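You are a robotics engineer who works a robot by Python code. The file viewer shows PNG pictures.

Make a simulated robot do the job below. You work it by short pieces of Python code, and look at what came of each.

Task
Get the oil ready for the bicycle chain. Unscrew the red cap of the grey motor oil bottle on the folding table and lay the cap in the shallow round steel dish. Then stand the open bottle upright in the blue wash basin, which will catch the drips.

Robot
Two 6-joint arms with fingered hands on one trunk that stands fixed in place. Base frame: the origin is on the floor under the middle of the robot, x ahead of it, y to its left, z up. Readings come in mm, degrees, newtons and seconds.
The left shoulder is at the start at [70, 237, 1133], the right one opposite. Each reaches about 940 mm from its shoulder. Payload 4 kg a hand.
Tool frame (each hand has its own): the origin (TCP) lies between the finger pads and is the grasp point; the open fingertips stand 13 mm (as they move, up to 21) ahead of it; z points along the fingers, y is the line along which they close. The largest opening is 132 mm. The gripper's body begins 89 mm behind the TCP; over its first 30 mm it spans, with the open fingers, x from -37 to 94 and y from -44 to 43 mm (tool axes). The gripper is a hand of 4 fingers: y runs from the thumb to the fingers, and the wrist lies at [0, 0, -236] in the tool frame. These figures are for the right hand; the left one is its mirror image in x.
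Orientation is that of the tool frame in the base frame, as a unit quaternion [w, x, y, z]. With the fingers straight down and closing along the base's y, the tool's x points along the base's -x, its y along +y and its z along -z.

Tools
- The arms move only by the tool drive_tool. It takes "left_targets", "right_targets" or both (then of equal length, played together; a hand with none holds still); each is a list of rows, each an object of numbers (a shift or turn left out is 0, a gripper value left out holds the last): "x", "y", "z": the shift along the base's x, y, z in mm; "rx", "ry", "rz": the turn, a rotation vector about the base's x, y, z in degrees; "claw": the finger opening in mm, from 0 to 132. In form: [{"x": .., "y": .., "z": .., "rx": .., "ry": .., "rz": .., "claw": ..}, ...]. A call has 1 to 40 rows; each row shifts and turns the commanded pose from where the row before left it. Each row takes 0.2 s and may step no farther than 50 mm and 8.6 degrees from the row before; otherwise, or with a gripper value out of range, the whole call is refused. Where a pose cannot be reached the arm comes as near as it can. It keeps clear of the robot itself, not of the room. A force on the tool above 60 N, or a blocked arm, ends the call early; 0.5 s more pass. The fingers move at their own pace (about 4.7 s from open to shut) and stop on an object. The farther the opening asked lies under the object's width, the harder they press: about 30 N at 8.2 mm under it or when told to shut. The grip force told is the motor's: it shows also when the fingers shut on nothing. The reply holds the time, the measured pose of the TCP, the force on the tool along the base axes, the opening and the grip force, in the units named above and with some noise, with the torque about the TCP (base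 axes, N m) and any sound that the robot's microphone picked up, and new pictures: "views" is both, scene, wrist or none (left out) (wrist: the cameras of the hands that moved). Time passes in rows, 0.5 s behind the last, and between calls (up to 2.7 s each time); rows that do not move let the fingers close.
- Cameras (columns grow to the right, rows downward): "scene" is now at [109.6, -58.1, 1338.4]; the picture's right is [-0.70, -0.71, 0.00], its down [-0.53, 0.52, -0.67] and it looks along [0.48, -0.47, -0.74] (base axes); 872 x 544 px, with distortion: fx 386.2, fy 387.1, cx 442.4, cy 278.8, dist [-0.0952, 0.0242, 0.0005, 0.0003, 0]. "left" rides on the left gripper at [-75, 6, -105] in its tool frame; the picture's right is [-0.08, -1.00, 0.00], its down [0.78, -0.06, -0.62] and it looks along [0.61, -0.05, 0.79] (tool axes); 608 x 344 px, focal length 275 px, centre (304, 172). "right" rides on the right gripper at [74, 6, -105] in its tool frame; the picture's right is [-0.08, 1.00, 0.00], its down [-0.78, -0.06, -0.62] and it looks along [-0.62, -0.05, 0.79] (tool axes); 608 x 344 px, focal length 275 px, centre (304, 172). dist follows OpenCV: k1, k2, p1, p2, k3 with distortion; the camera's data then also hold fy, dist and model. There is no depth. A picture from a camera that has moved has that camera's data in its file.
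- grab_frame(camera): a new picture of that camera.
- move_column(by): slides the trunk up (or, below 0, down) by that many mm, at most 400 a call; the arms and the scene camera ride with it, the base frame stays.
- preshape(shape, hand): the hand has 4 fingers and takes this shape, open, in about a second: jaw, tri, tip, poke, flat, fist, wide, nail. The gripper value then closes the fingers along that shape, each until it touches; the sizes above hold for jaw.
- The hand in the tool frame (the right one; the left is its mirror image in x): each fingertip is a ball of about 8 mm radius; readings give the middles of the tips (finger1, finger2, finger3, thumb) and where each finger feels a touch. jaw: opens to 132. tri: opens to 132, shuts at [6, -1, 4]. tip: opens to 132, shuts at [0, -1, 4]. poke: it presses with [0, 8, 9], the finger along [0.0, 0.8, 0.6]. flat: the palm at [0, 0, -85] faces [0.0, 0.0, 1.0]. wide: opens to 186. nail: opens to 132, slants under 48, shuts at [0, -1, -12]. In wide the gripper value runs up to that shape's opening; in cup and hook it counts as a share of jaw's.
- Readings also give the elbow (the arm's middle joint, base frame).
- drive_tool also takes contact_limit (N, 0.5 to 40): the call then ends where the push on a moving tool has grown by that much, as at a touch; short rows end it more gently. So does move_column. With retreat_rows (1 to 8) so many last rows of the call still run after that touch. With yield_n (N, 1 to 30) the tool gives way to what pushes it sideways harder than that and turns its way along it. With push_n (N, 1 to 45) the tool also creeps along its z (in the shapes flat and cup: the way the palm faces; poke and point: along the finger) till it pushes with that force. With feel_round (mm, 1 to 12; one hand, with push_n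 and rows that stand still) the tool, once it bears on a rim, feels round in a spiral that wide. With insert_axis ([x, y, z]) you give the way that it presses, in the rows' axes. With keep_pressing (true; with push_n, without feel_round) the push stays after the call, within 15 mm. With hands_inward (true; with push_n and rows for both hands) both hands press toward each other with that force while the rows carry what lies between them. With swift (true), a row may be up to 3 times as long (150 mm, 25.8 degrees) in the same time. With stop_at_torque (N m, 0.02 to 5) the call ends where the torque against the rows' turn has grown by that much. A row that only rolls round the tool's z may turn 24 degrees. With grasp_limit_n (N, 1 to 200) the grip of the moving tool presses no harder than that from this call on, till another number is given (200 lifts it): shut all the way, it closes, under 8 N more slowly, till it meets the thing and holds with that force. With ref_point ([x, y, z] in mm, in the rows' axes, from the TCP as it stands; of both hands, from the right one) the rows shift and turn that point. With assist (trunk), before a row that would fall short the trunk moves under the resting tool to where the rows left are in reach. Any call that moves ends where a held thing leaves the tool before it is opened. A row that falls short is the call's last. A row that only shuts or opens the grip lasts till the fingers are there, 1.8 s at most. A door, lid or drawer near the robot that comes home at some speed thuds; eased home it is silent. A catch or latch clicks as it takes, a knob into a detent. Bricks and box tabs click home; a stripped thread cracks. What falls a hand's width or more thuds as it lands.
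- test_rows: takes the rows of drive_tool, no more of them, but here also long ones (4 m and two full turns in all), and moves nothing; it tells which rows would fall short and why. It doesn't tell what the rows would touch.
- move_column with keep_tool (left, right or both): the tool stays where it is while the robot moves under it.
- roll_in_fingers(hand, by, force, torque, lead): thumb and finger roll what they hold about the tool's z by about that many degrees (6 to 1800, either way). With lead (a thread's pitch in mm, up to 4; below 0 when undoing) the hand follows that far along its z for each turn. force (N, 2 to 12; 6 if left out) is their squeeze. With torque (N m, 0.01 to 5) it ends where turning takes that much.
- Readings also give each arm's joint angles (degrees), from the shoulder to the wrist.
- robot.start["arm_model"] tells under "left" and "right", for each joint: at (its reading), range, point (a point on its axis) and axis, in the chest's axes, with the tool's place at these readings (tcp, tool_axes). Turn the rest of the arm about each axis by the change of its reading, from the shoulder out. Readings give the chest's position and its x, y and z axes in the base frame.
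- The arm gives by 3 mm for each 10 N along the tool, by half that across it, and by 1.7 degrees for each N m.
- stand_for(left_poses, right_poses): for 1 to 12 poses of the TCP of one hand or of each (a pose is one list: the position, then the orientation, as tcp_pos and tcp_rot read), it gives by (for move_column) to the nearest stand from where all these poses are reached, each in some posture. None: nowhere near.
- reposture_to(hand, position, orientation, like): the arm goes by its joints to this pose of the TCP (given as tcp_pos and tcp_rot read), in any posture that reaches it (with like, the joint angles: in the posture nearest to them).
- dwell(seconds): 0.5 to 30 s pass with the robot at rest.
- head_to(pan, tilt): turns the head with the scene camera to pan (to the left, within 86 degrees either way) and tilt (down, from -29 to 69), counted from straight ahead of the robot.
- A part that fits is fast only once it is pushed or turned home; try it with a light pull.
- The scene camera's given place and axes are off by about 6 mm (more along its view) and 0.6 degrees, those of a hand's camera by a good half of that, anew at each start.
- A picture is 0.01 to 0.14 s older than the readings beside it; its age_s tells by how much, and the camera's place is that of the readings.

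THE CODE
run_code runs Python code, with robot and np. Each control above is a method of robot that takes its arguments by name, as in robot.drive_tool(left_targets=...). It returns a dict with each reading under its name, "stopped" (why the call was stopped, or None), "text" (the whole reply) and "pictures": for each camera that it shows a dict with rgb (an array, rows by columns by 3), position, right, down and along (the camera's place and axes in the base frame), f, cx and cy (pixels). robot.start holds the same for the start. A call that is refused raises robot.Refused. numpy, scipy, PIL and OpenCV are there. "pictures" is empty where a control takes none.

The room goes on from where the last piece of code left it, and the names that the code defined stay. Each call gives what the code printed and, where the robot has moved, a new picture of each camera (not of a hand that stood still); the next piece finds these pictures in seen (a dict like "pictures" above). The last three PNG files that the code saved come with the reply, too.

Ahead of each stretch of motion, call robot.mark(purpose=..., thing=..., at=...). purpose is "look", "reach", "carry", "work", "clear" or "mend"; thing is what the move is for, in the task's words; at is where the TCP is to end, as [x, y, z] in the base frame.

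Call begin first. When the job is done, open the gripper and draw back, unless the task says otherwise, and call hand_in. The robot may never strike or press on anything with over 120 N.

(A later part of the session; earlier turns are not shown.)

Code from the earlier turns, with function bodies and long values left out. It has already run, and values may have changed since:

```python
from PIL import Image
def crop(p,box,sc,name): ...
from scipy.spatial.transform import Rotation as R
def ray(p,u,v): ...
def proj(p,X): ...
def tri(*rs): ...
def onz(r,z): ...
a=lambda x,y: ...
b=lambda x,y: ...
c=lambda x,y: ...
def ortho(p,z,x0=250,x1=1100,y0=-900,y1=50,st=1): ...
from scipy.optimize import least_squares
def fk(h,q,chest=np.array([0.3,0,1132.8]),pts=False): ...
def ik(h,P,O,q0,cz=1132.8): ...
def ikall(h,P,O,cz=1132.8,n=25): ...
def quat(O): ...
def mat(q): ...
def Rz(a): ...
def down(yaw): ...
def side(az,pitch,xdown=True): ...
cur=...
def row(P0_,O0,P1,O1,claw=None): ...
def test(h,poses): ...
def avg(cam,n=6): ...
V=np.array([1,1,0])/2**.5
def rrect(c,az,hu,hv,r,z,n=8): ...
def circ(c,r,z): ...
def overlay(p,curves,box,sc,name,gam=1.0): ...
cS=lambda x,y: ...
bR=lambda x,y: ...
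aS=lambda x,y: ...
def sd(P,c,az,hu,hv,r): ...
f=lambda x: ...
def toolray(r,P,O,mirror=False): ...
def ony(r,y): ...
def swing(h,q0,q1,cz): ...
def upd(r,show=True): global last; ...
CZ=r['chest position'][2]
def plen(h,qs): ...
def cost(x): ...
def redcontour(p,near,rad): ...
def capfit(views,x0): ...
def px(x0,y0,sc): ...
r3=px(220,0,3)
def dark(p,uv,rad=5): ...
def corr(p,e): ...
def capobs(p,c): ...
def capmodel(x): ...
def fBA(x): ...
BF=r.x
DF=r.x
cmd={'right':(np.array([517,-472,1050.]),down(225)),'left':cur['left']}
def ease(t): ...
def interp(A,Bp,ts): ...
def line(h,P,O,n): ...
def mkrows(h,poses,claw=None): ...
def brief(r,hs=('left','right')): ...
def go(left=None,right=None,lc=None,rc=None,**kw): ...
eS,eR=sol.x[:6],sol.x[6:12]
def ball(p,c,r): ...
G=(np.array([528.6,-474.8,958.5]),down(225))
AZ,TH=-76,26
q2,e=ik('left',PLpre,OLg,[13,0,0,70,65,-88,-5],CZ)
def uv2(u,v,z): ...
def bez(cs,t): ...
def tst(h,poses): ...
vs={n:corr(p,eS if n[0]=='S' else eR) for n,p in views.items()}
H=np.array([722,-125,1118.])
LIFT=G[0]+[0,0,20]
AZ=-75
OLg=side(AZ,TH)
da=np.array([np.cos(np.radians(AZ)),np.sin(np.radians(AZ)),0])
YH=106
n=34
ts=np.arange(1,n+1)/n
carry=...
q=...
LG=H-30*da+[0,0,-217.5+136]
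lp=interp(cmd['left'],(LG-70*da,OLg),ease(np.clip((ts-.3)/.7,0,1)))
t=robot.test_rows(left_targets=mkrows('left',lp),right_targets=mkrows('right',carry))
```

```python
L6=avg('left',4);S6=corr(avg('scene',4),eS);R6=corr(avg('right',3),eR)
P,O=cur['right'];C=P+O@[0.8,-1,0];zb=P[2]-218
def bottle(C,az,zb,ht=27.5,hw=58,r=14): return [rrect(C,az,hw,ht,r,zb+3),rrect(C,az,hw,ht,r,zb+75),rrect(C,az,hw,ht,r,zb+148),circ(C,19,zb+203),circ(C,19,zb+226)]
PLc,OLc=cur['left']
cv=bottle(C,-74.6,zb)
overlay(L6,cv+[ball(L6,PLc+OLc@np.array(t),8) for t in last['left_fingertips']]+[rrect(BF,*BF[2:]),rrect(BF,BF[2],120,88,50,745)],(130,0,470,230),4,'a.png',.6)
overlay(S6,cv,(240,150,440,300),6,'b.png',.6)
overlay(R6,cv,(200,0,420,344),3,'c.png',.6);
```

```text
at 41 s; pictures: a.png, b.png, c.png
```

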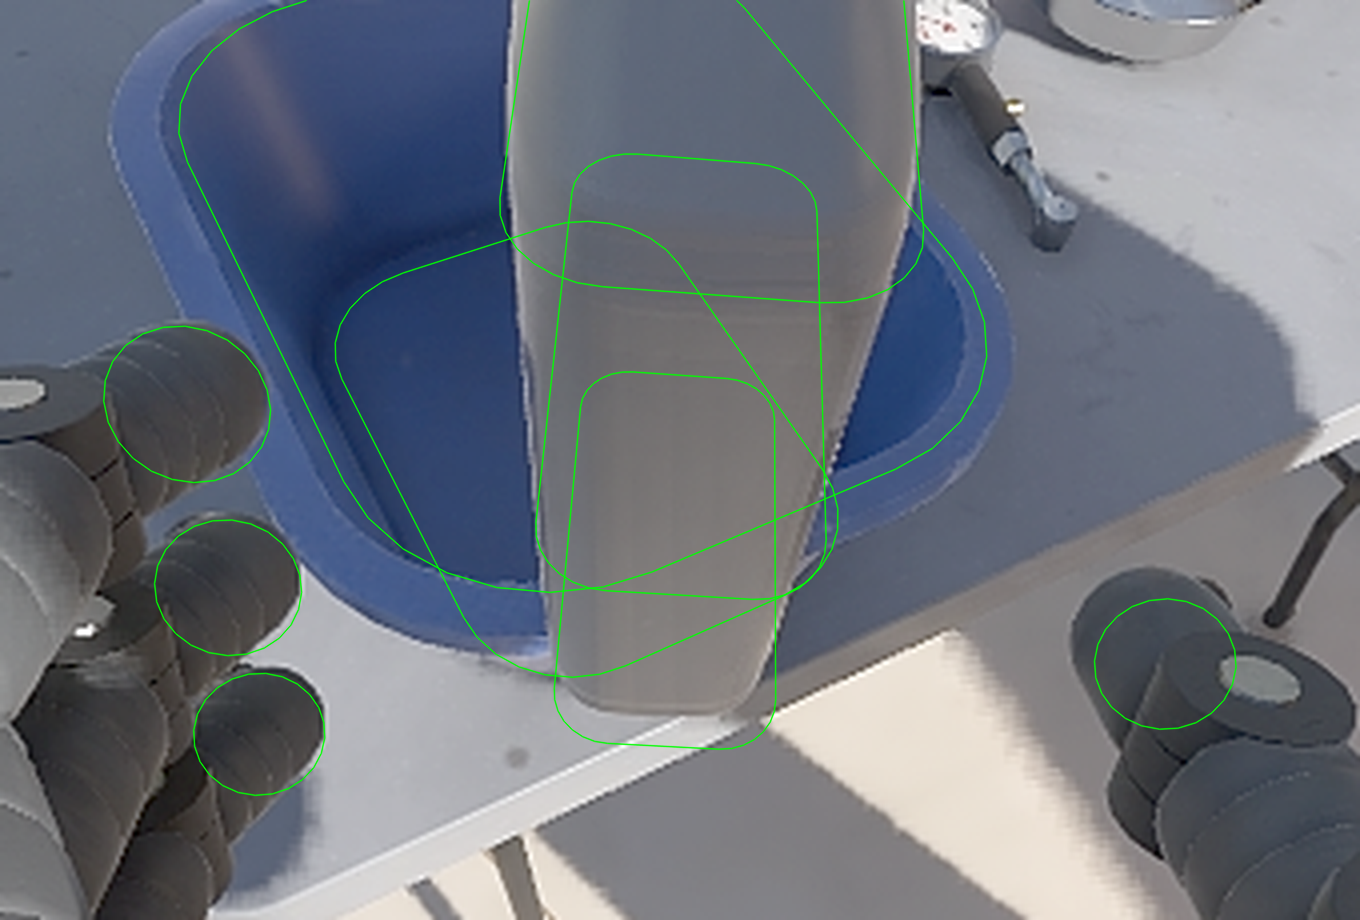

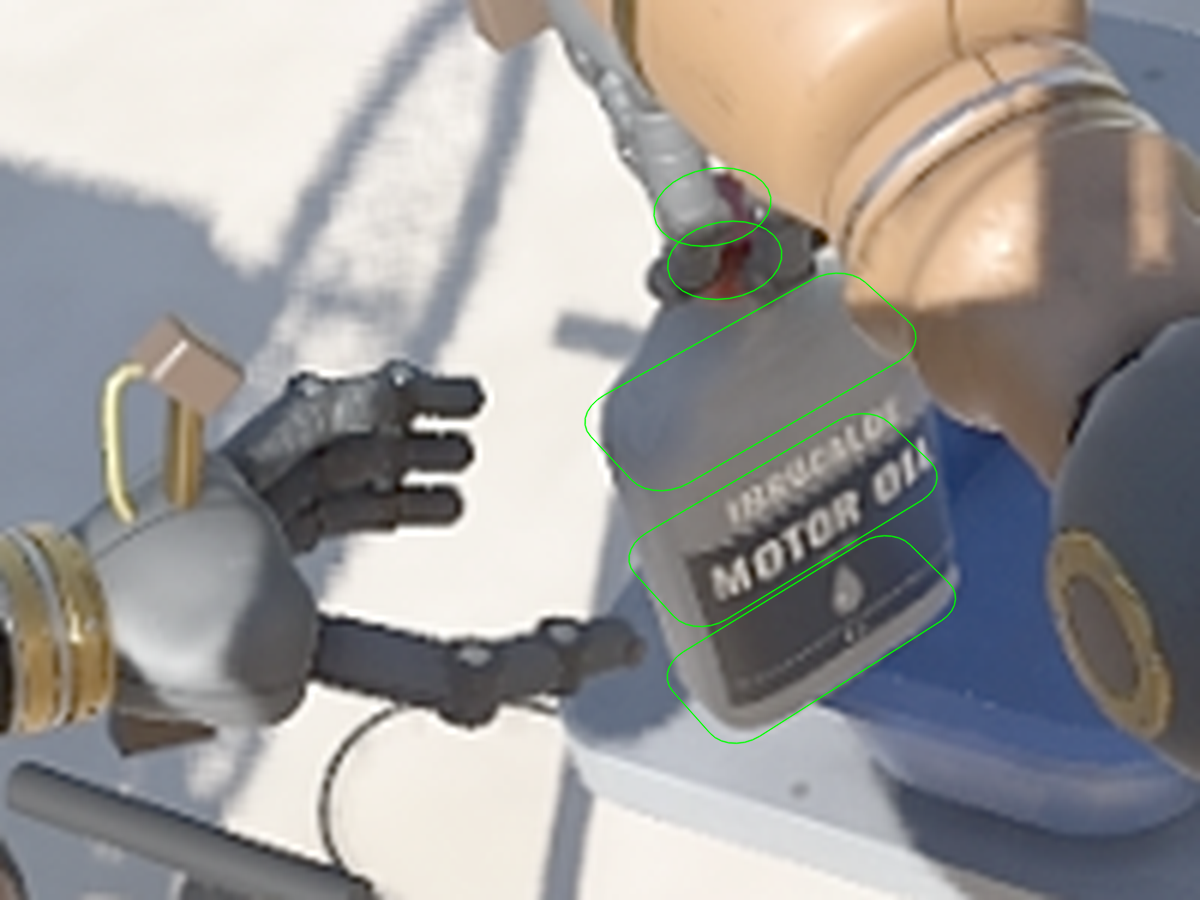

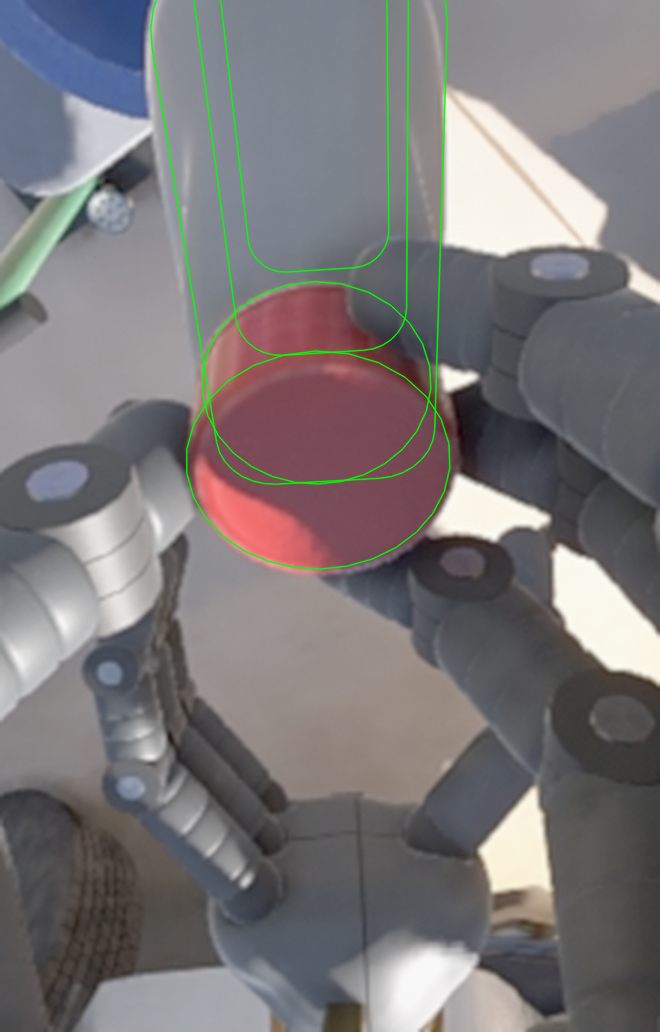

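```python
LG=H-29*da+[0.3,0,-217.5+138]
robot.mark(purpose='reach',thing='grey motor oil bottle (left hand holds its body)',at=LG.tolist())
ps=line('left',LG,OLg,7)+[(LG,OLg)]*2
r=go(left=ps,lc=[95,92,86,80,75,70,66,0,0])
```

```text
t 44.2 stopped None {"left joints allow a turn about the tool's z of": [180.0, -160.0]}
{'left_tcp_pos': [714.2, -97.2, 1038.1], 'left_tcp_rot': [0.419, 0.517, 0.675, -0.32], 'left_wrist_force': [0.4, -1.0, 0.3], 'left_mean force': [0.21, -0.11, -0.21], 'left_wrist_torque': [0.01, -0.06, 0.08], 'left_width': 49.5, 'left_finger_force': 30.2, 'left_fingertips': [[-22.6, 31.3, 4.4], [-0.7, 33.5, 5.1], [23.0, 31.5, 5.5], [0.2, -35.7, 2.9]], 'left_touch': [[-22.6, 26.3, 5.4], [0.3, 26.4, 5.3], [21.9, 26.6, 7.2], [-0.5, -29.0, 3.4]], 'left_joint angles': [40.9, -12.0, 0.0, 45.4, 53.7, -67.6, 8.0]}
{'right_tcp_pos': [721.7, -125.2, 1119.0], 'right_tcp_rot': [0.002, 0.799, -0.601, -0.001], 'right_wrist_force': [-0.7, -0.7, -6.7], 'right_mean force': [-0.18, -0.08, -7.36], 'right_wrist_torque': [0.05, 0.04, -0.05], 'right_width': 24.2, 'right_finger_force': 30.1, 'right_fingertips': [[22.5, 12.6, 5.3], [0.5, 24.5, 4.6], [-22.9, 2.3, 4.3], [0.2, -27.0, 2.9]], 'right_touch': [[19.4, 8.0, 5.5], [0.3, 18.9, 5.5], [-17.6, 2.1, 4.5], [0.9, -20.5, 3.3]], 'right_joint angles': [59.4, -10.6, 0.0, 47.4, -5.7, -107.4, 171.4]}
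at 44 s; pictures: scene, left
```

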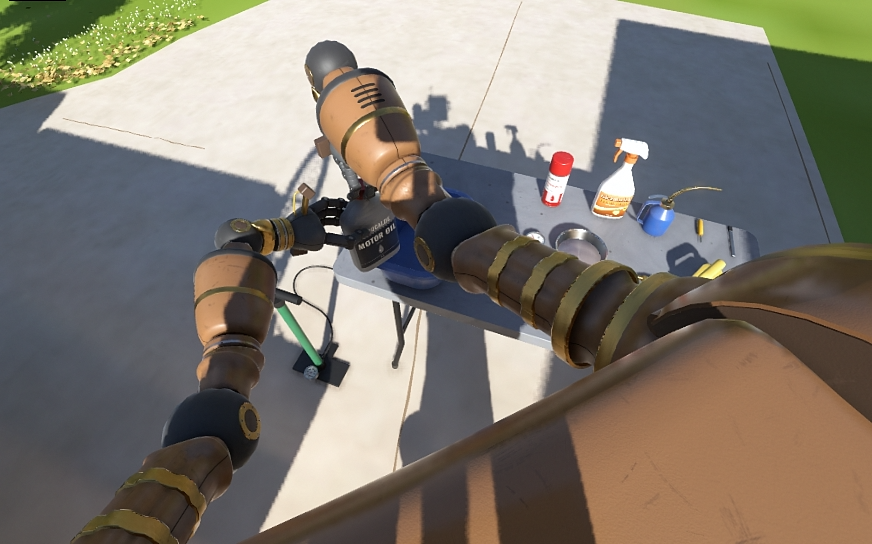

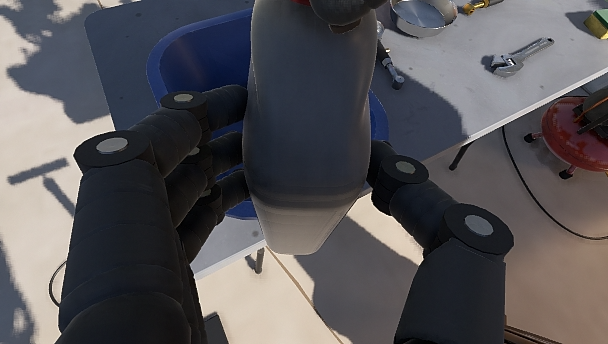

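```python
L7=avg('left',3)
cc=np.array([1.0,-0.4,0]);AX=H+down(YH)@cc
def spin(a_,dz): O=down(YH+a_);return (AX-O@cc+[0,0,dz],O)
print(tst('right',[spin(a_,a_/360*3) for a_ in range(10,340,10)]))
robot.mark(purpose='work',thing='red cap of the grey motor oil bottle (unscrew)',at=(H+[0,0,3]).tolist())
angs=[2,6,12,19,27,35,43,51,59]
r=go(right=[spin(a_,a_/360*2) for a_ in angs],stop_at_torque=1.8,views='both')
L8=avg('left',2);Image.fromarray(np.vstack([L7['rgb'],L8['rgb']])).save('a.png')
```

```text
None
t 46.7 stopped None {"right joints allow a turn about the tool's z of": [60.0, -280.0]}
{'left_tcp_pos': [715.5, -96.1, 1037.1], 'left_tcp_rot': [0.418, 0.516, 0.675, -0.321], 'left_wrist_force': [0.9, 2.6, -0.3], 'left_wrist_torque': [-0.01, -0.04, 0.1], 'left_width': 49.5, 'left_finger_force': 30.1, 'left_fingertips': [[-23.3, 31.9, 5.1], [-0.7, 33.5, 5.1], [23.0, 31.5, 5.5], [0.2, -35.7, 2.9]], 'left_touch': [[-22.0, 26.1, 6.2], [0.0, 28.4, 4.8], [21.9, 26.3, 6.9], [0.1, -29.5, 2.8]], 'left_joint angles': [41.2, -12.0, 0.0, 44.8, 53.7, -67.5, 7.8]}
{'right_tcp_pos': [721.9, -125.0, 1118.5], 'right_tcp_rot': [0.001, 0.992, -0.128, -0.001], 'right_wrist_force': [-1.7, -2.7, -5.5], 'right_wrist_torque': [-0.14, 0.06, -0.05], 'right_width': 24.2, 'right_finger_force': 29.5, 'right_fingertips': [[22.5, 12.6, 5.3], [0.5, 24.5, 4.6], [-22.9, 2.3, 4.3], [0.2, -27.0, 2.9]], 'right_touch': [[18.4, 8.8, 5.2], [0.0, 19.2, 5.1], [-16.7, 1.0, 5.4], [0.0, -19.8, 3.6]], 'right_joint angles': [59.0, -10.4, 0.0, 48.2, -5.6, -107.6, 112.1]}
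at 47 s; pictures: scene, right, a.png
```

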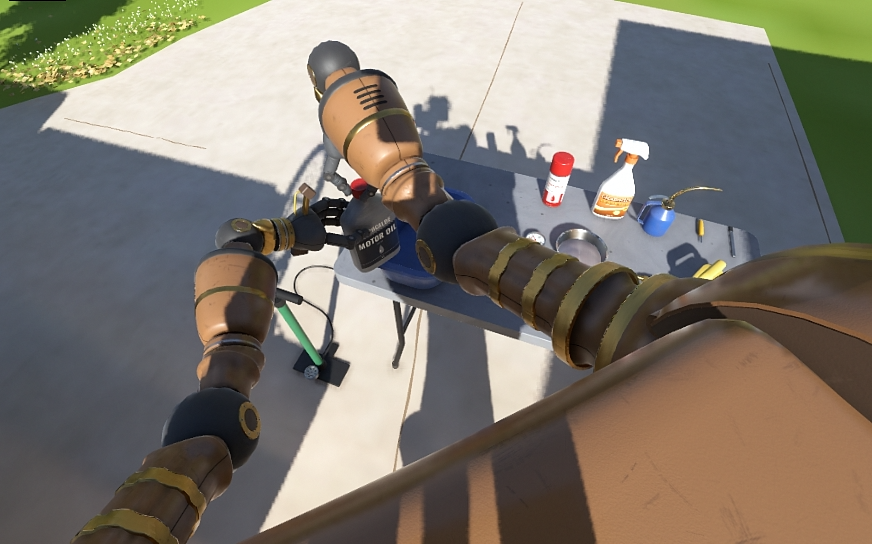

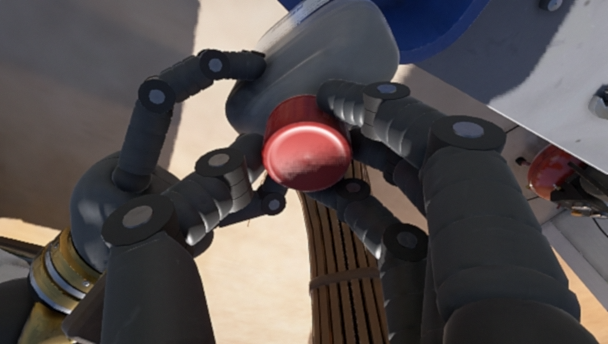

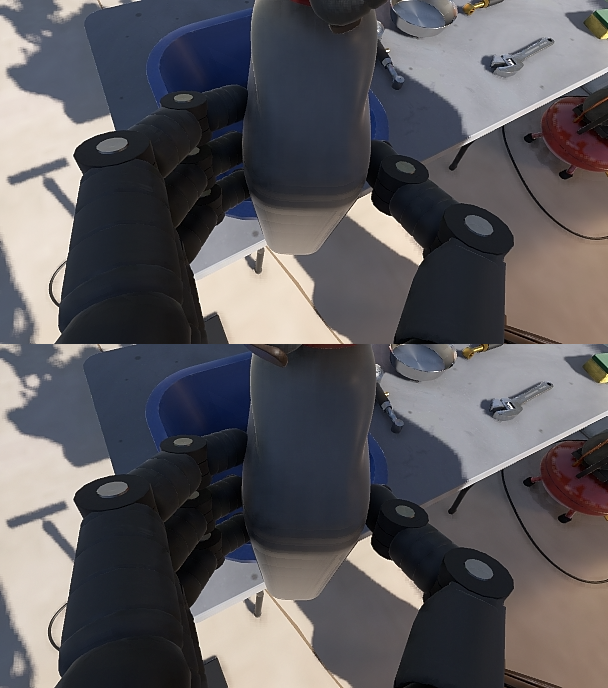

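```python
cc=np.array([1.4,-0.4,0]);AX=H+down(YH)@cc
angs=list(np.linspace(59,328,34)[1:])+[333,336]
r=go(right=[spin(a_,a_/360*2) for a_ in angs],stop_at_torque=0.8,views='both')
L8=avg('left',2);Image.fromarray(np.vstack([L7['rgb'],L8['rgb']])).save('a.png')
```

```text
t 54.2 stopped None {"right joints allow a turn about the tool's z of": [330.0, 0.0]}
{'left_tcp_pos': [715.5, -97.5, 1036.2], 'left_tcp_rot': [0.417, 0.517, 0.675, -0.321], 'left_wrist_force': [0.5, 1.8, -1.8], 'left_wrist_torque': [0.1, 0.09, 0.03], 'left_width': 49.4, 'left_finger_force': 29.5, 'left_fingertips': [[-23.6, 31.5, 5.9], [-0.7, 33.5, 5.1], [23.0, 31.5, 5.5], [0.2, -35.7, 2.9]], 'left_touch': [[-22.2, 25.7, 5.5], [0.4, 26.9, 6.4], [21.2, 26.6, 6.8], [0.5, -29.9, 3.0]], 'left_joint angles': [41.3, -11.9, 0.0, 44.6, 53.8, -67.4, 7.7]}
{'right_tcp_pos': [722.5, -124.7, 1119.6], 'right_tcp_rot': [0.0, -0.659, 0.752, 0.001], 'right_wrist_force': [0.0, -1.2, 0.8], 'right_wrist_torque': [-0.03, 0.05, 0.02], 'right_width': 24.3, 'right_finger_force': 29.7, 'right_fingertips': [[23.3, 11.5, 3.3], [0.5, 24.5, 4.6], [-22.9, 2.3, 4.3], [0.2, -27.0, 2.9]], 'right_touch': [[19.1, 9.2, 5.3], [0.7, 19.9, 4.2], [-17.9, 1.0, 5.9], [-0.1, -20.4, 3.0]], 'right_joint angles': [59.5, -10.6, 0.0, 47.5, -5.5, -107.3, -165.0]}
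at 54 s; pictures: scene, right, a.png
```

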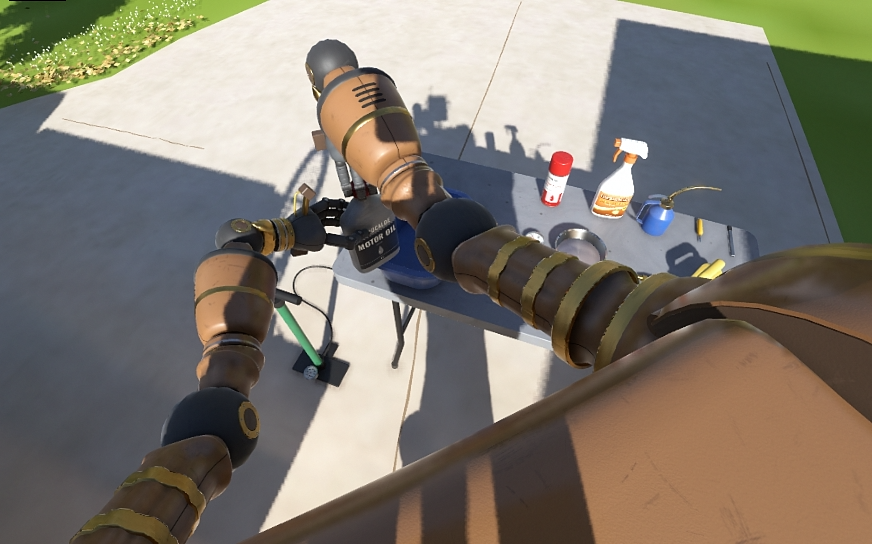

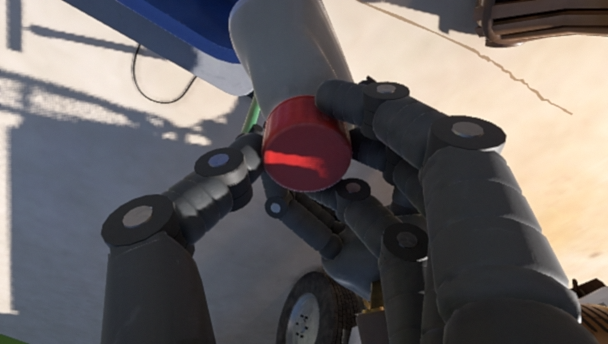

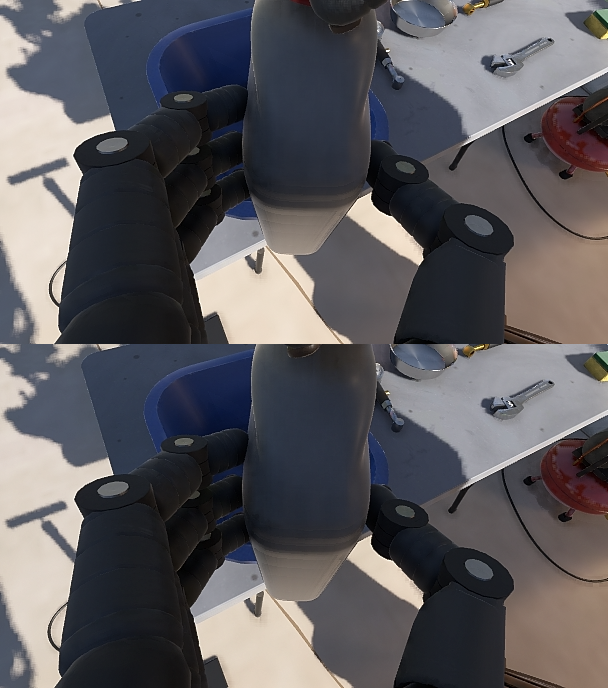

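```python
r=upd(robot.dwell(seconds=0.5),False);brief(r)
S9=corr(avg('scene',4),eS);R9=corr(avg('right',3),eR)
overlay(S9,cv,(280,150,440,300),7,'b.png',.6)
overlay(R9,cv,(170,0,420,220),4,'c.png',.6);
```

```text
t 54.7 stopped None {}
{'left_tcp_pos': [715.7, -97.4, 1037.9], 'left_tcp_rot': [0.417, 0.517, 0.675, -0.321], 'left_wrist_force': [0.1, 1.0, -1.0], 'left_mean force': [0.08, 1.66, -1.67], 'left_wrist_torque': [0.13, 0.1, 0.03], 'left_width': 49.4, 'left_finger_force': 29.9, 'left_fingertips': [[-23.6, 31.5, 5.9], [-0.7, 33.5, 5.1], [23.0, 31.5, 5.5], [0.2, -35.7, 2.9]], 'left_touch': [[-22.7, 25.4, 6.0], [0.2, 27.7, 6.2], [22.2, 25.9, 6.6], [0.3, -28.9, 3.4]], 'left_joint angles': [41.0, -12.0, 0.0, 45.0, 53.6, -67.6, 7.9]}
{'right_tcp_pos': [721.8, -125.9, 1119.6], 'right_tcp_rot': [0.0, -0.658, 0.753, 0.0], 'right_wrist_force': [0.1, -1.4, -0.4], 'right_mean force': [-0.16, -1.28, -0.05], 'right_wrist_torque': [0.0, 0.02, -0.05], 'right_width': 24.3, 'right_finger_force': 30.5, 'right_fingertips': [[23.3, 11.5, 3.3], [0.5, 24.5, 4.6], [-22.9, 2.3, 4.3], [0.2, -27.0, 2.9]], 'right_touch': [[19.0, 8.6, 5.0], [0.0, 19.2, 4.7], [-16.6, 1.5, 5.8], [-0.1, -20.1, 3.5]], 'right_joint angles': [59.2, -10.5, 0.0, 48.1, -5.5, -107.6, -165.0]}
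at 55 s; pictures: scene, b.png, c.png
```

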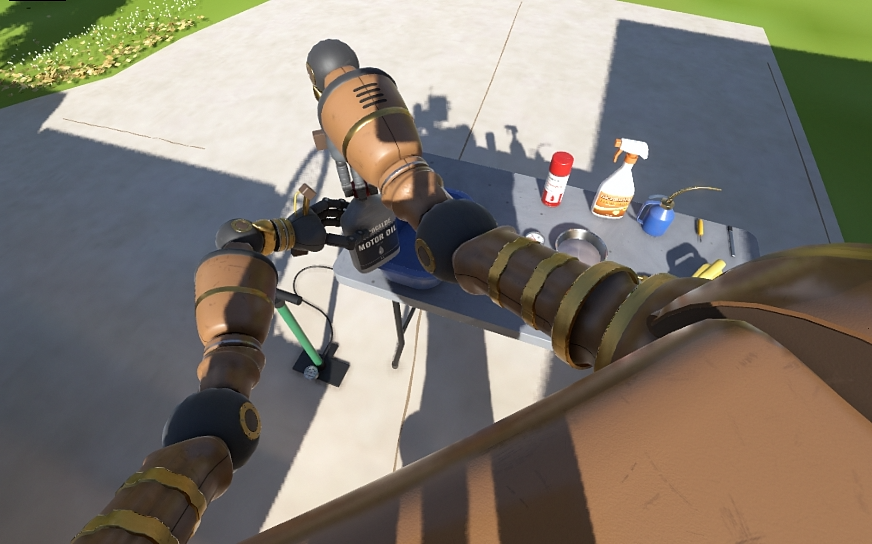

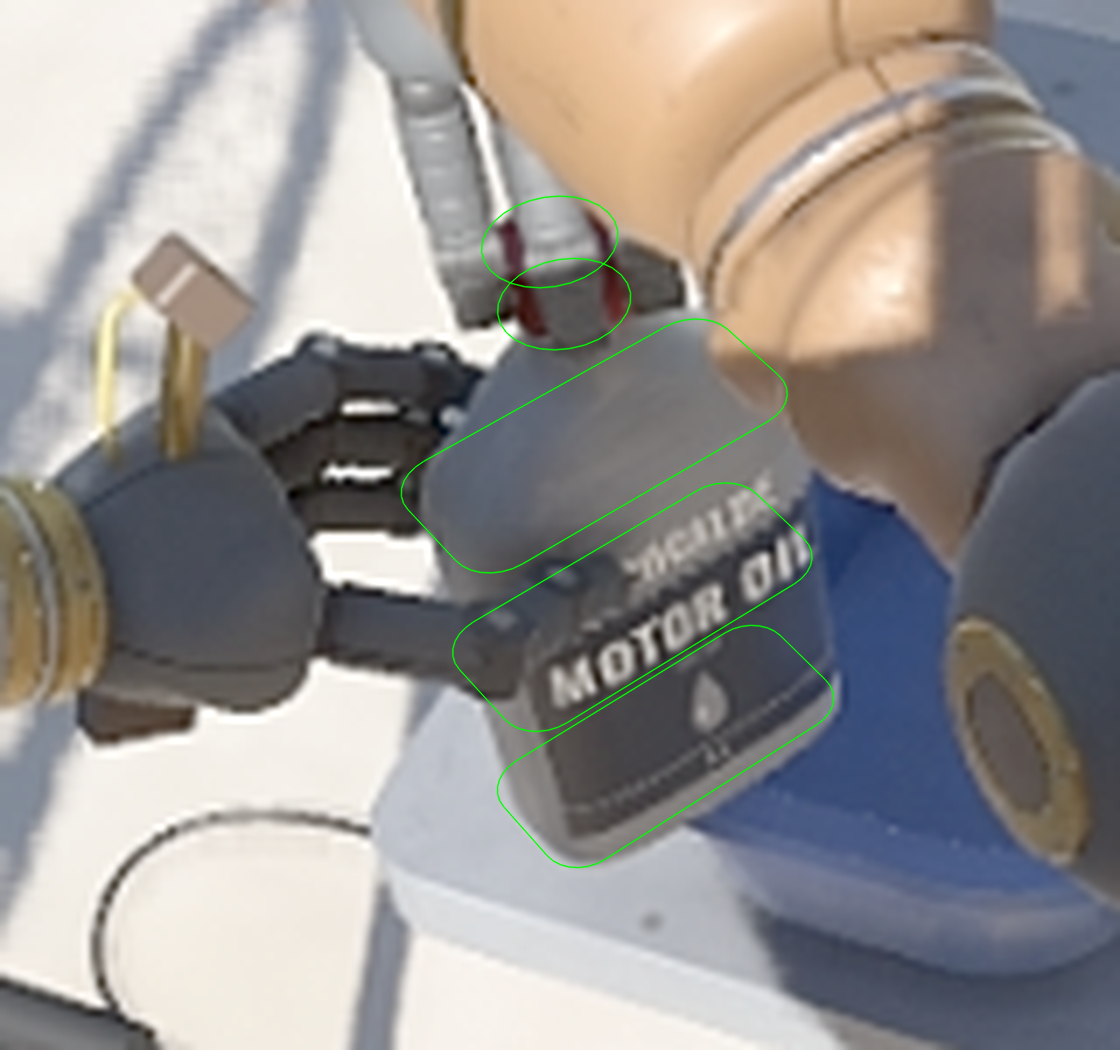

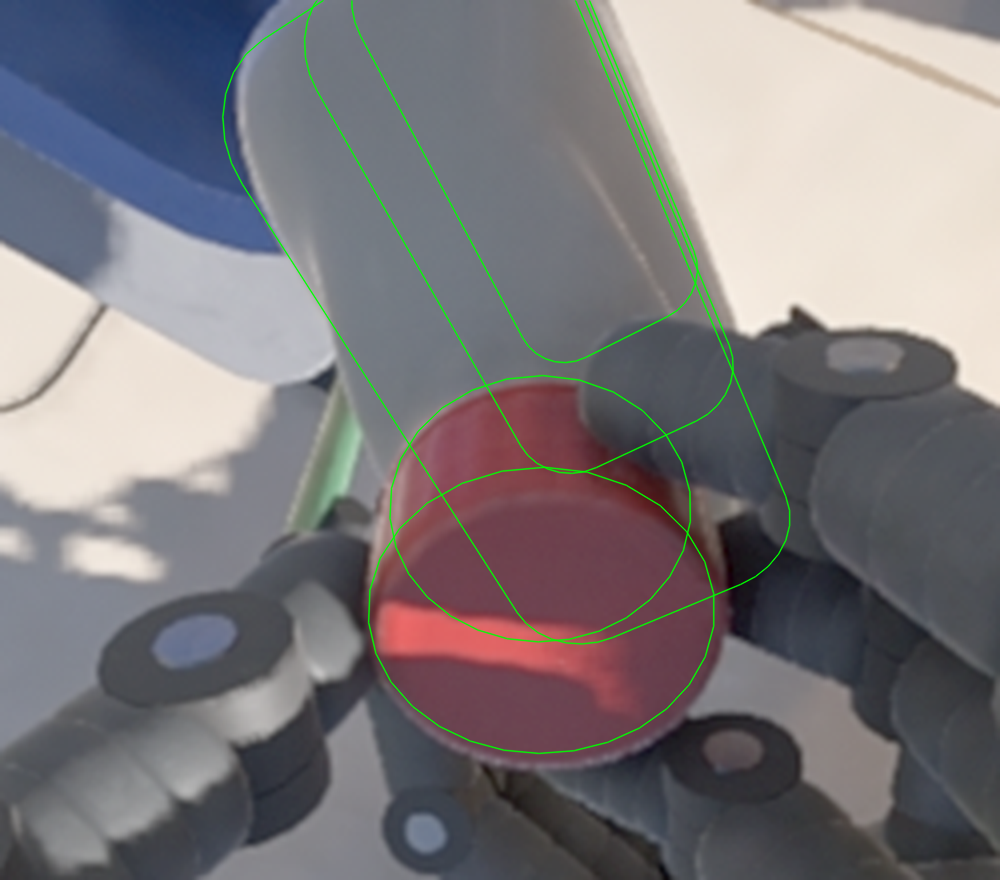

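```python
P,O=cmd['right']
r=go(right=[(P+[0,0,d],O) for d in (1.5,3,4.5,6,8,10,13,17,22,27,31,33)],contact_limit=6,views='both')
```

```text
t 57.5 stopped None {"right joints allow a turn about the tool's z of": [330.0, 0.0]}
{'left_tcp_pos': [715.3, -98.1, 1037.2], 'left_tcp_rot': [0.418, 0.518, 0.673, -0.322], 'left_wrist_force': [-0.3, 0.2, -1.7], 'left_wrist_torque': [0.2, 0.07, 0.01], 'left_width': 49.4, 'left_finger_force': 29.5, 'left_fingertips': [[-22.0, 31.1, 4.5], [-0.7, 33.5, 5.1], [23.0, 31.5, 5.5], [0.2, -35.7, 2.9]], 'left_touch': [[-21.7, 26.0, 6.0], [-0.1, 26.9, 5.6], [22.0, 26.4, 6.5], [-0.1, -29.3, 2.6]], 'left_joint angles': [41.2, -12.0, 0.0, 44.6, 53.9, -67.4, 7.6]}
{'right_tcp_pos': [724.8, -126.1, 1154.2], 'right_tcp_rot': [0.0, -0.658, 0.753, 0.0], 'right_wrist_force': [0.7, -0.3, -0.4], 'right_wrist_torque': [0.02, 0.02, -0.02], 'right_width': 24.3, 'right_finger_force': 29.8, 'right_fingertips': [[23.3, 11.5, 3.3], [0.5, 24.5, 4.6], [-22.9, 2.3, 4.3], [0.2, -27.0, 2.9]], 'right_touch': [[18.7, 8.8, 5.0], [0.4, 19.0, 4.6], [-17.5, 1.0, 5.1], [-0.4, -19.9, 2.8]], 'right_joint angles': [61.6, -10.6, 0.0, 49.1, -5.3, -111.0, -164.9]}
at 57 s; pictures: scene, right
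```

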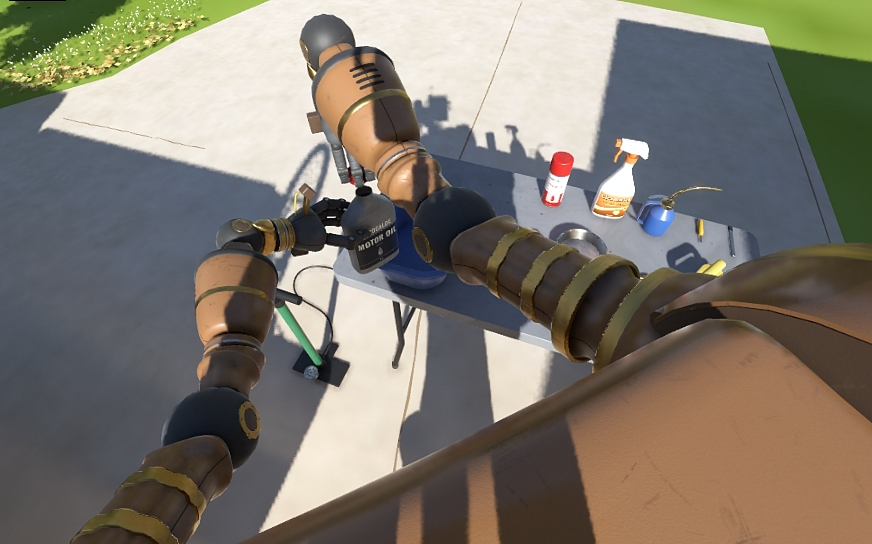

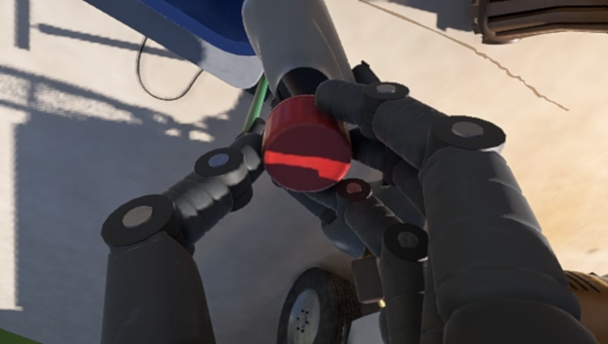

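```python
DP=np.array([591,-677,757.5]);DROP=365
robot.mark(purpose='carry',thing='red cap (to the shallow round steel dish)',at=DP.tolist())
P,O=cmd['right'];sh=np.array([70,-237.]);y0=YH+336;y1=245
a0,a1=P[:2]-sh,DP[:2]-sh;n=32;ps=[]
def trap(n,k=4):
    v=np.minimum(1,np.minimum(np.arange(1,n+1),np.arange(n,0,-1))/k);return np.cumsum(v)/v.sum()
for t in trap(n,5):
    rad=np.linalg.norm(a0)*(1-t)+np.linalg.norm(a1)*t;an=np.arctan2(a0[1],a0[0])*(1-t)+np.arctan2(a1[1],a1[0])*t
    ps.append((np.array([sh[0]+rad*np.cos(an),sh[1]+rad*np.sin(an),P[2]+(DP[2]+DROP+40-P[2])*t]),down(y0+(y1-y0)*t)))
t=tst('right',ps);print(t)
if not t: r=go(right=ps)
print(tst('left',[(LG+[0,0,d],OLg) for d in range(30,380,30)]))
```

```text
None
t 64.3 stopped None {"right joints allow a turn about the tool's z of": [180.0, -160.0]}
{'left_tcp_pos': [714.3, -97.9, 1036.2], 'left_tcp_rot': [0.418, 0.517, 0.674, -0.322], 'left_wrist_force': [1.1, -0.7, -2.2], 'left_wrist_torque': [0.25, 0.03, 0.0], 'left_width': 49.4, 'left_finger_force': 30.6, 'left_fingertips': [[-22.0, 31.1, 4.5], [-0.7, 33.5, 5.1], [23.0, 31.5, 5.5], [0.2, -35.7, 2.9]], 'left_touch': [[-22.7, 25.2, 6.8], [-0.8, 26.5, 4.3], [22.4, 25.8, 7.3], [-0.4, -29.3, 2.9]], 'left_joint angles': [41.1, -11.9, 0.0, 44.9, 53.9, -67.5, 7.7]}
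{'right_tcp_pos': [590.5, -679.0, 1161.8], 'right_tcp_rot': [0.001, 0.843, 0.538, 0.003], 'right_wrist_force': [-0.6, -0.2, 0.7], 'right_wrist_torque': [-0.05, 0.01, 0.03], 'right_width': 25.0, 'right_finger_force': 30.1, 'right_fingertips': [[23.3, 11.5, 3.3], [-0.4, 24.4, 4.6], [-22.9, 2.3, 4.3], [0.2, -27.0, 2.9]], 'right_touch': [[19.3, 9.3, 3.8], [0.0, 19.6, 4.9], [-17.5, 1.5, 4.7], [0.1, -19.8, 3.4]], 'right_joint angles': [61.1, 43.0, 0.0, 38.2, 20.2, -104.9, -8.9]}
None
at 64 s; pictures: scene, right
```

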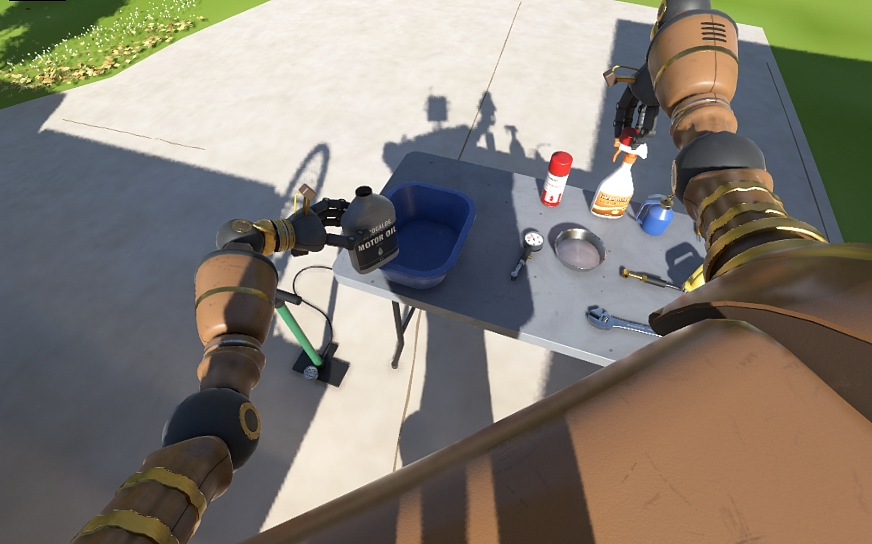

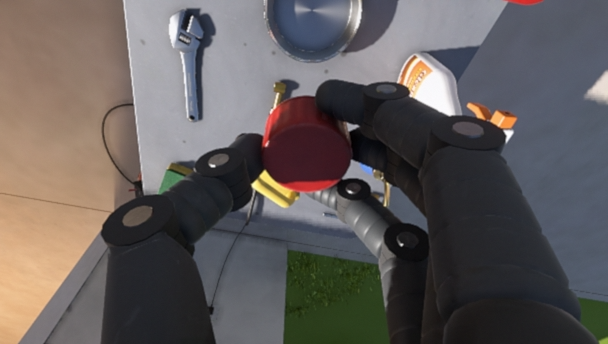

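```python
R10=corr(avg('right',3),eR);L10=avg('left',3);S10=corr(avg('scene',3),eS)
overlay(R10,[circ(DF,DF[2],DF[3]),circ(DP,19,742)],(230,0,400,110),5,'a.png',.7)
c_=onz(ray(R10,313,9),742);print('dish floor centre',c_)
if np.linalg.norm(c_[:2]-DF[:2])<10:
    r=upd(robot.move_column(by=-DROP,keep_tool='left'),False);brief(r);print(r['chest position'])
```

```text
dish floor centre [ 601.8 -685.9  742. ]
t 70.4 stopped None {}
{'left_tcp_pos': [714.8, -98.1, 1036.0], 'left_tcp_rot': [0.418, 0.518, 0.673, -0.322], 'left_wrist_force': [0.5, 0.9, -1.8], 'left_wrist_torque': [0.2, 0.02, -0.02], 'left_width': 49.3, 'left_finger_force': 30.0, 'left_fingertips': [[-23.5, 29.3, 4.9], [0.2, 32.2, 4.5], [22.7, 29.8, 5.0], [0.0, -35.5, 3.8]], 'left_touch': [[-21.9, 25.2, 4.7], [-0.7, 27.0, 4.4], [22.5, 25.3, 6.7], [0.8, -30.6, 3.2]], 'left_joint angles': [61.3, -15.0, 0.0, 70.8, 46.9, -93.2, 46.6]}
{'right_tcp_pos': [591.2, -677.9, 797.6], 'right_tcp_rot': [0.0, 0.842, 0.539, 0.001], 'right_wrist_force': [0.1, 0.5, -0.3], 'right_wrist_torque': [-0.02, 0.0, 0.01], 'right_width': 25.3, 'right_finger_force': 30.1, 'right_fingertips': [[23.3, 11.5, 3.3], [-0.4, 24.4, 4.6], [-22.9, 2.3, 4.3], [0.2, -27.0, 2.9]], 'right_touch': [[19.0, 8.6, 3.5], [0.6, 19.1, 4.5], [-17.3, 1.8, 4.8], [-0.3, -20.0, 3.4]], 'right_joint angles': [61.2, 43.0, 0.0, 37.8, 20.0, -104.8, -9.0]}
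[1.5, -1.1, 1073.8]
at 70 s; pictures: scene, right, a.png
```

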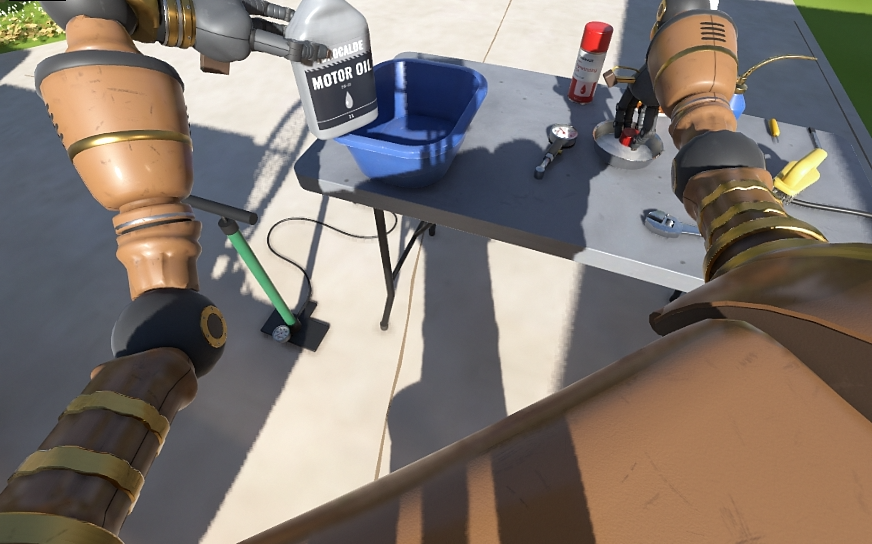

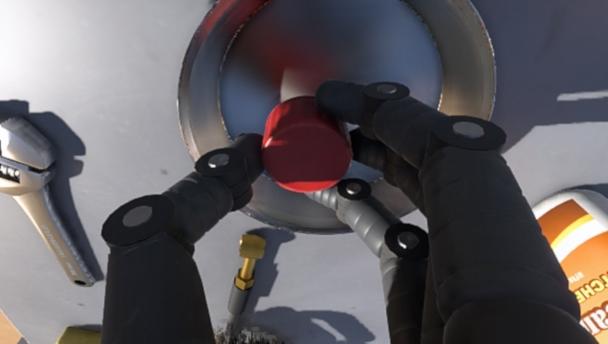

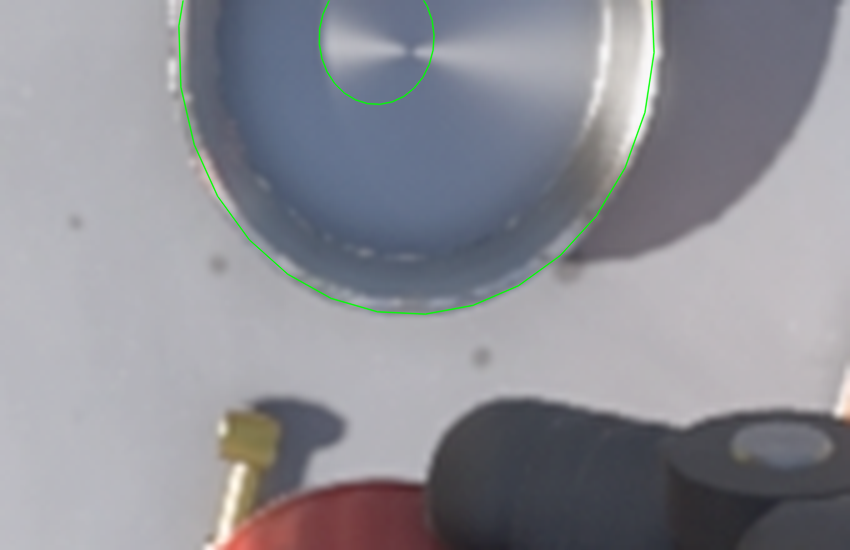

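```python
CZ=last['chest position'][2]
cmd['right']=(cmd['right'][0]+[0,0,-DROP],cmd['right'][1]);P,O=cmd['right'];print(P)
zs=[793,788,783,778,773,768,764,762,760.5,759,757.5,756,754.5,753]
ps=[(np.array([591+2*min(1,(i+1)/5),-677-2*min(1,(i+1)/5),z]),O) for i,z in enumerate(zs)]
t=tst('right',ps);print(t)
if not t: r=go(right=ps,contact_limit=2.5)
```

```text
[ 591.  -677.   797.5]
None
t 72.5 stopped stopped in row 8 (right hand): the force on the tool changed by as much as was asked; the commanded pose now lies on the row's line, as far along as the tool got {"right joints allow a turn about the tool's z of": [180.0, -160.0], 'stopped in row 8 (right hand)': "the force on the tool changed by as much as was asked; the commanded pose now lies on the row's line, as far along as the tool got"}
{'left_tcp_pos': [715.1, -96.1, 1034.7], 'left_tcp_rot': [0.415, 0.518, 0.676, -0.32], 'left_wrist_force': [-0.2, 0.2, -2.1], 'left_wrist_torque': [0.19, 0.06, -0.06], 'left_width': 49.3, 'left_finger_force': 30.1, 'left_fingertips': [[-23.5, 29.3, 4.9], [0.2, 32.2, 4.5], [22.7, 29.8, 5.0], [0.0, -35.5, 3.8]], 'left_touch': [[-22.3, 25.2, 5.4], [0.0, 26.8, 5.5], [22.4, 26.0, 6.4], [0.5, -29.7, 2.7]], 'left_joint angles': [61.4, -15.1, 0.0, 70.5, 46.5, -93.4, 46.5]}
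{'right_tcp_pos': [593.4, -678.1, 770.6], 'right_tcp_rot': [0.0, 0.842, 0.54, 0.001], 'right_wrist_force': [-0.1, -0.2, -0.1], 'right_wrist_torque': [0.03, -0.02, -0.01], 'right_width': 24.9, 'right_finger_force': 29.7, 'right_fingertips': [[23.3, 11.5, 3.3], [-0.4, 24.4, 4.6], [-22.9, 2.3, 4.3], [0.2, -27.0, 2.9]], 'right_touch': [[18.4, 8.6, 3.7], [0.0, 19.0, 3.8], [-16.7, 0.2, 5.7], [0.4, -20.6, 3.5]], 'right_joint angles': [60.5, 42.3, 0.0, 34.5, 19.9, -101.0, -9.6]}
at 72 s; pictures: scene, right
```

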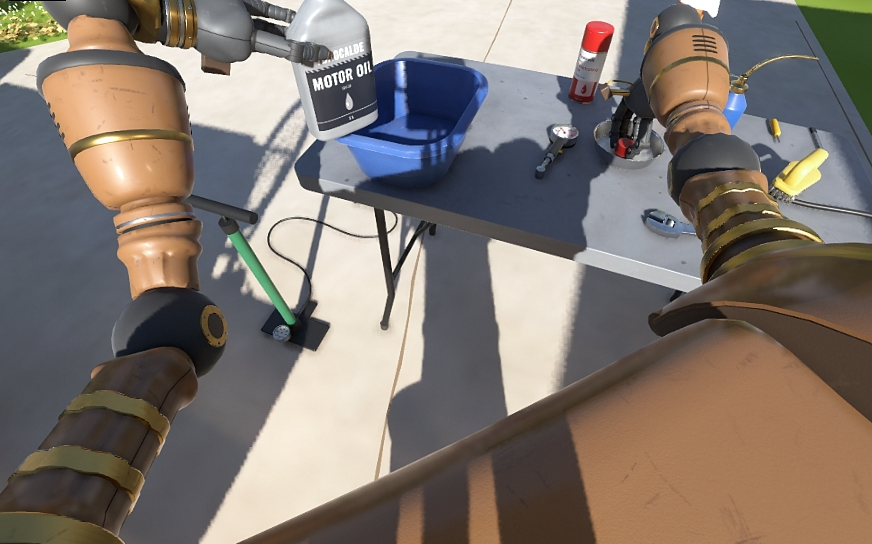

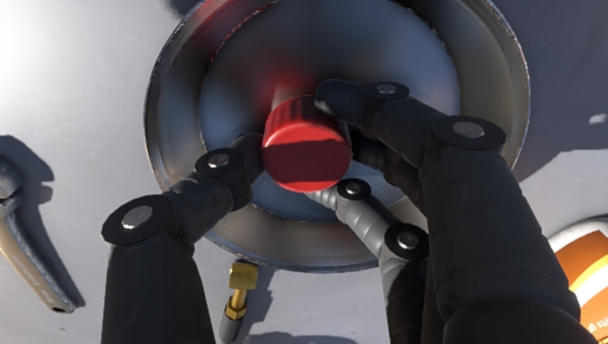

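```python
R12=corr(avg('right',4),eR)
r10=px(230,0,5)
fl=[ray(R12,*p) for p in [(200,100),(210,60),(240,25),(275,3),(400,5),(440,40),(459,85),(300,220),(270,213)]]+[ray(R10,*r10(*p)) for p in [(400,258),(330,240),(262,183),(228,110),(512,222),(580,140),(603,40)]]+[ray(vs['R3'],*r3(*p)) for p in [(620,352),(680,356),(730,341),(838,160),(815,113),(575,300)]]
r=least_squares(lambda x:np.linalg.norm(np.array([onz(r,x[3])[:2] for r in fl])-x[:2],axis=1)-x[2],[600,-686,62,745]);print(r.x,r.fun);FL=r.x
P,O=cur['right'];C=P+O@cc
overlay(R12,[circ(FL,FL[2],FL[3]),circ(DF,DF[2],DF[3]),circ(C,19,P[2]-15.5),circ(C,19,P[2]+8.5)],(130,0,540,290),3,'a.png',.6);
```

```text
[ 599.8 -684.3   62.4  758.5] [-0.7  0.3 -0.3 -0.4 -0.2 -0.1  0.4 -1.  -0.  -0.3 -0.   0.4 -0.2 -0.7 -0.5 -0.9  1.7  0.6  0.6 -0.3  2.1 -0.4]
at 72 s; pictures: a.png
```

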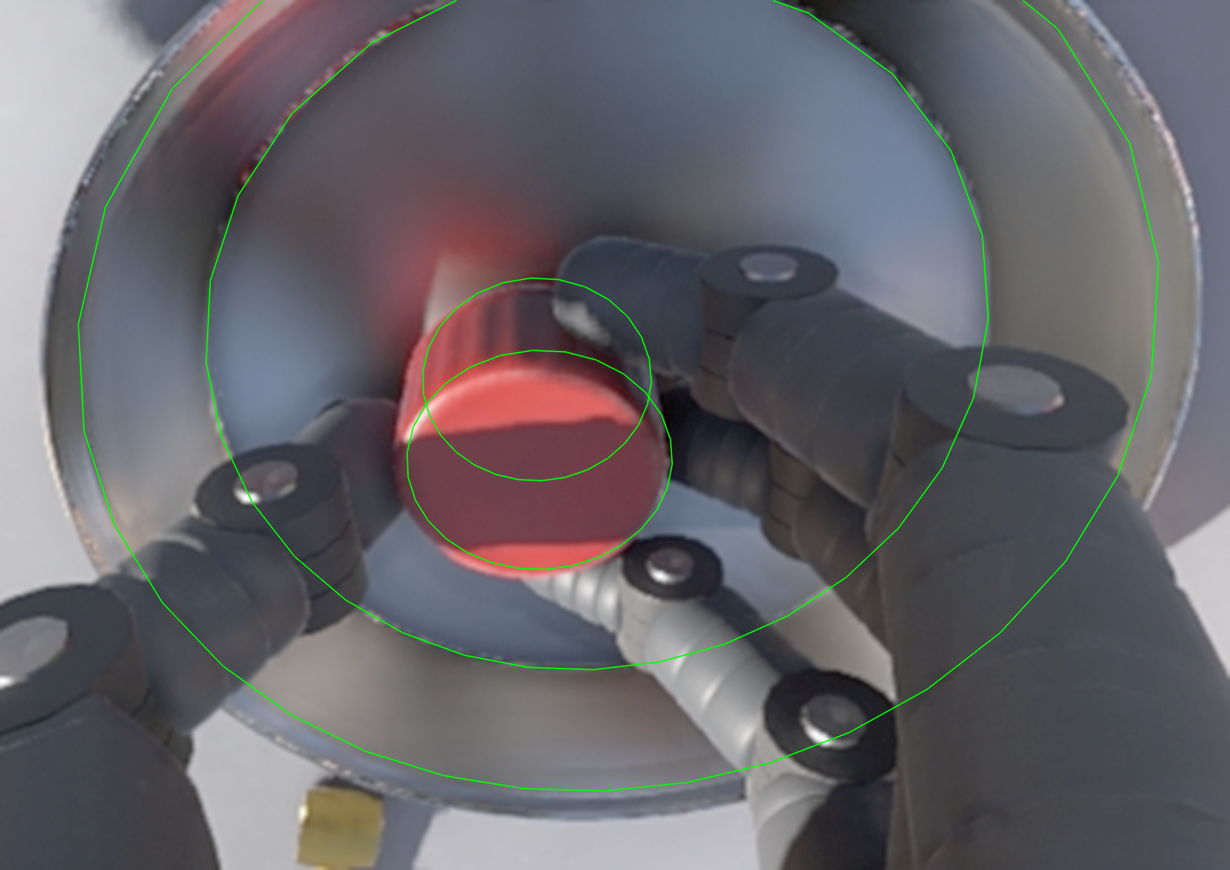

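```python
P,O=cmd['right']
RB=np.array([520,-610,920.]);OB=R.from_rotvec(-V*np.radians(32)).as_matrix()@O;print(OB[:,2])
ts=trap(12,3)
ps=[(P,O),(P,O)]+[(bez([P,P+[0,0,70],P+[0,0,125],RB],t),R.from_rotvec(-V*np.radians(32)*np.clip((t-.15)/.85,0,1)**1.3).as_matrix()@O) for t in ts]
t=tst('right',ps);print(t)
robot.mark(purpose='clear',thing='red cap (lies in the steel dish)',at=RB.tolist())
if not t: r=go(right=ps,rc=52)
```

```text
[ 0.4 -0.4 -0.8]
row 14 (row 14: the arm can't take that pose from this posture; short by 4.0 mm and 1.0 degrees; the last pose is in reach with the trunk moved by -50.0 mm; with assist the robot looks for a place from which the rows are in reach)
at 72 s; pictures: scene
```

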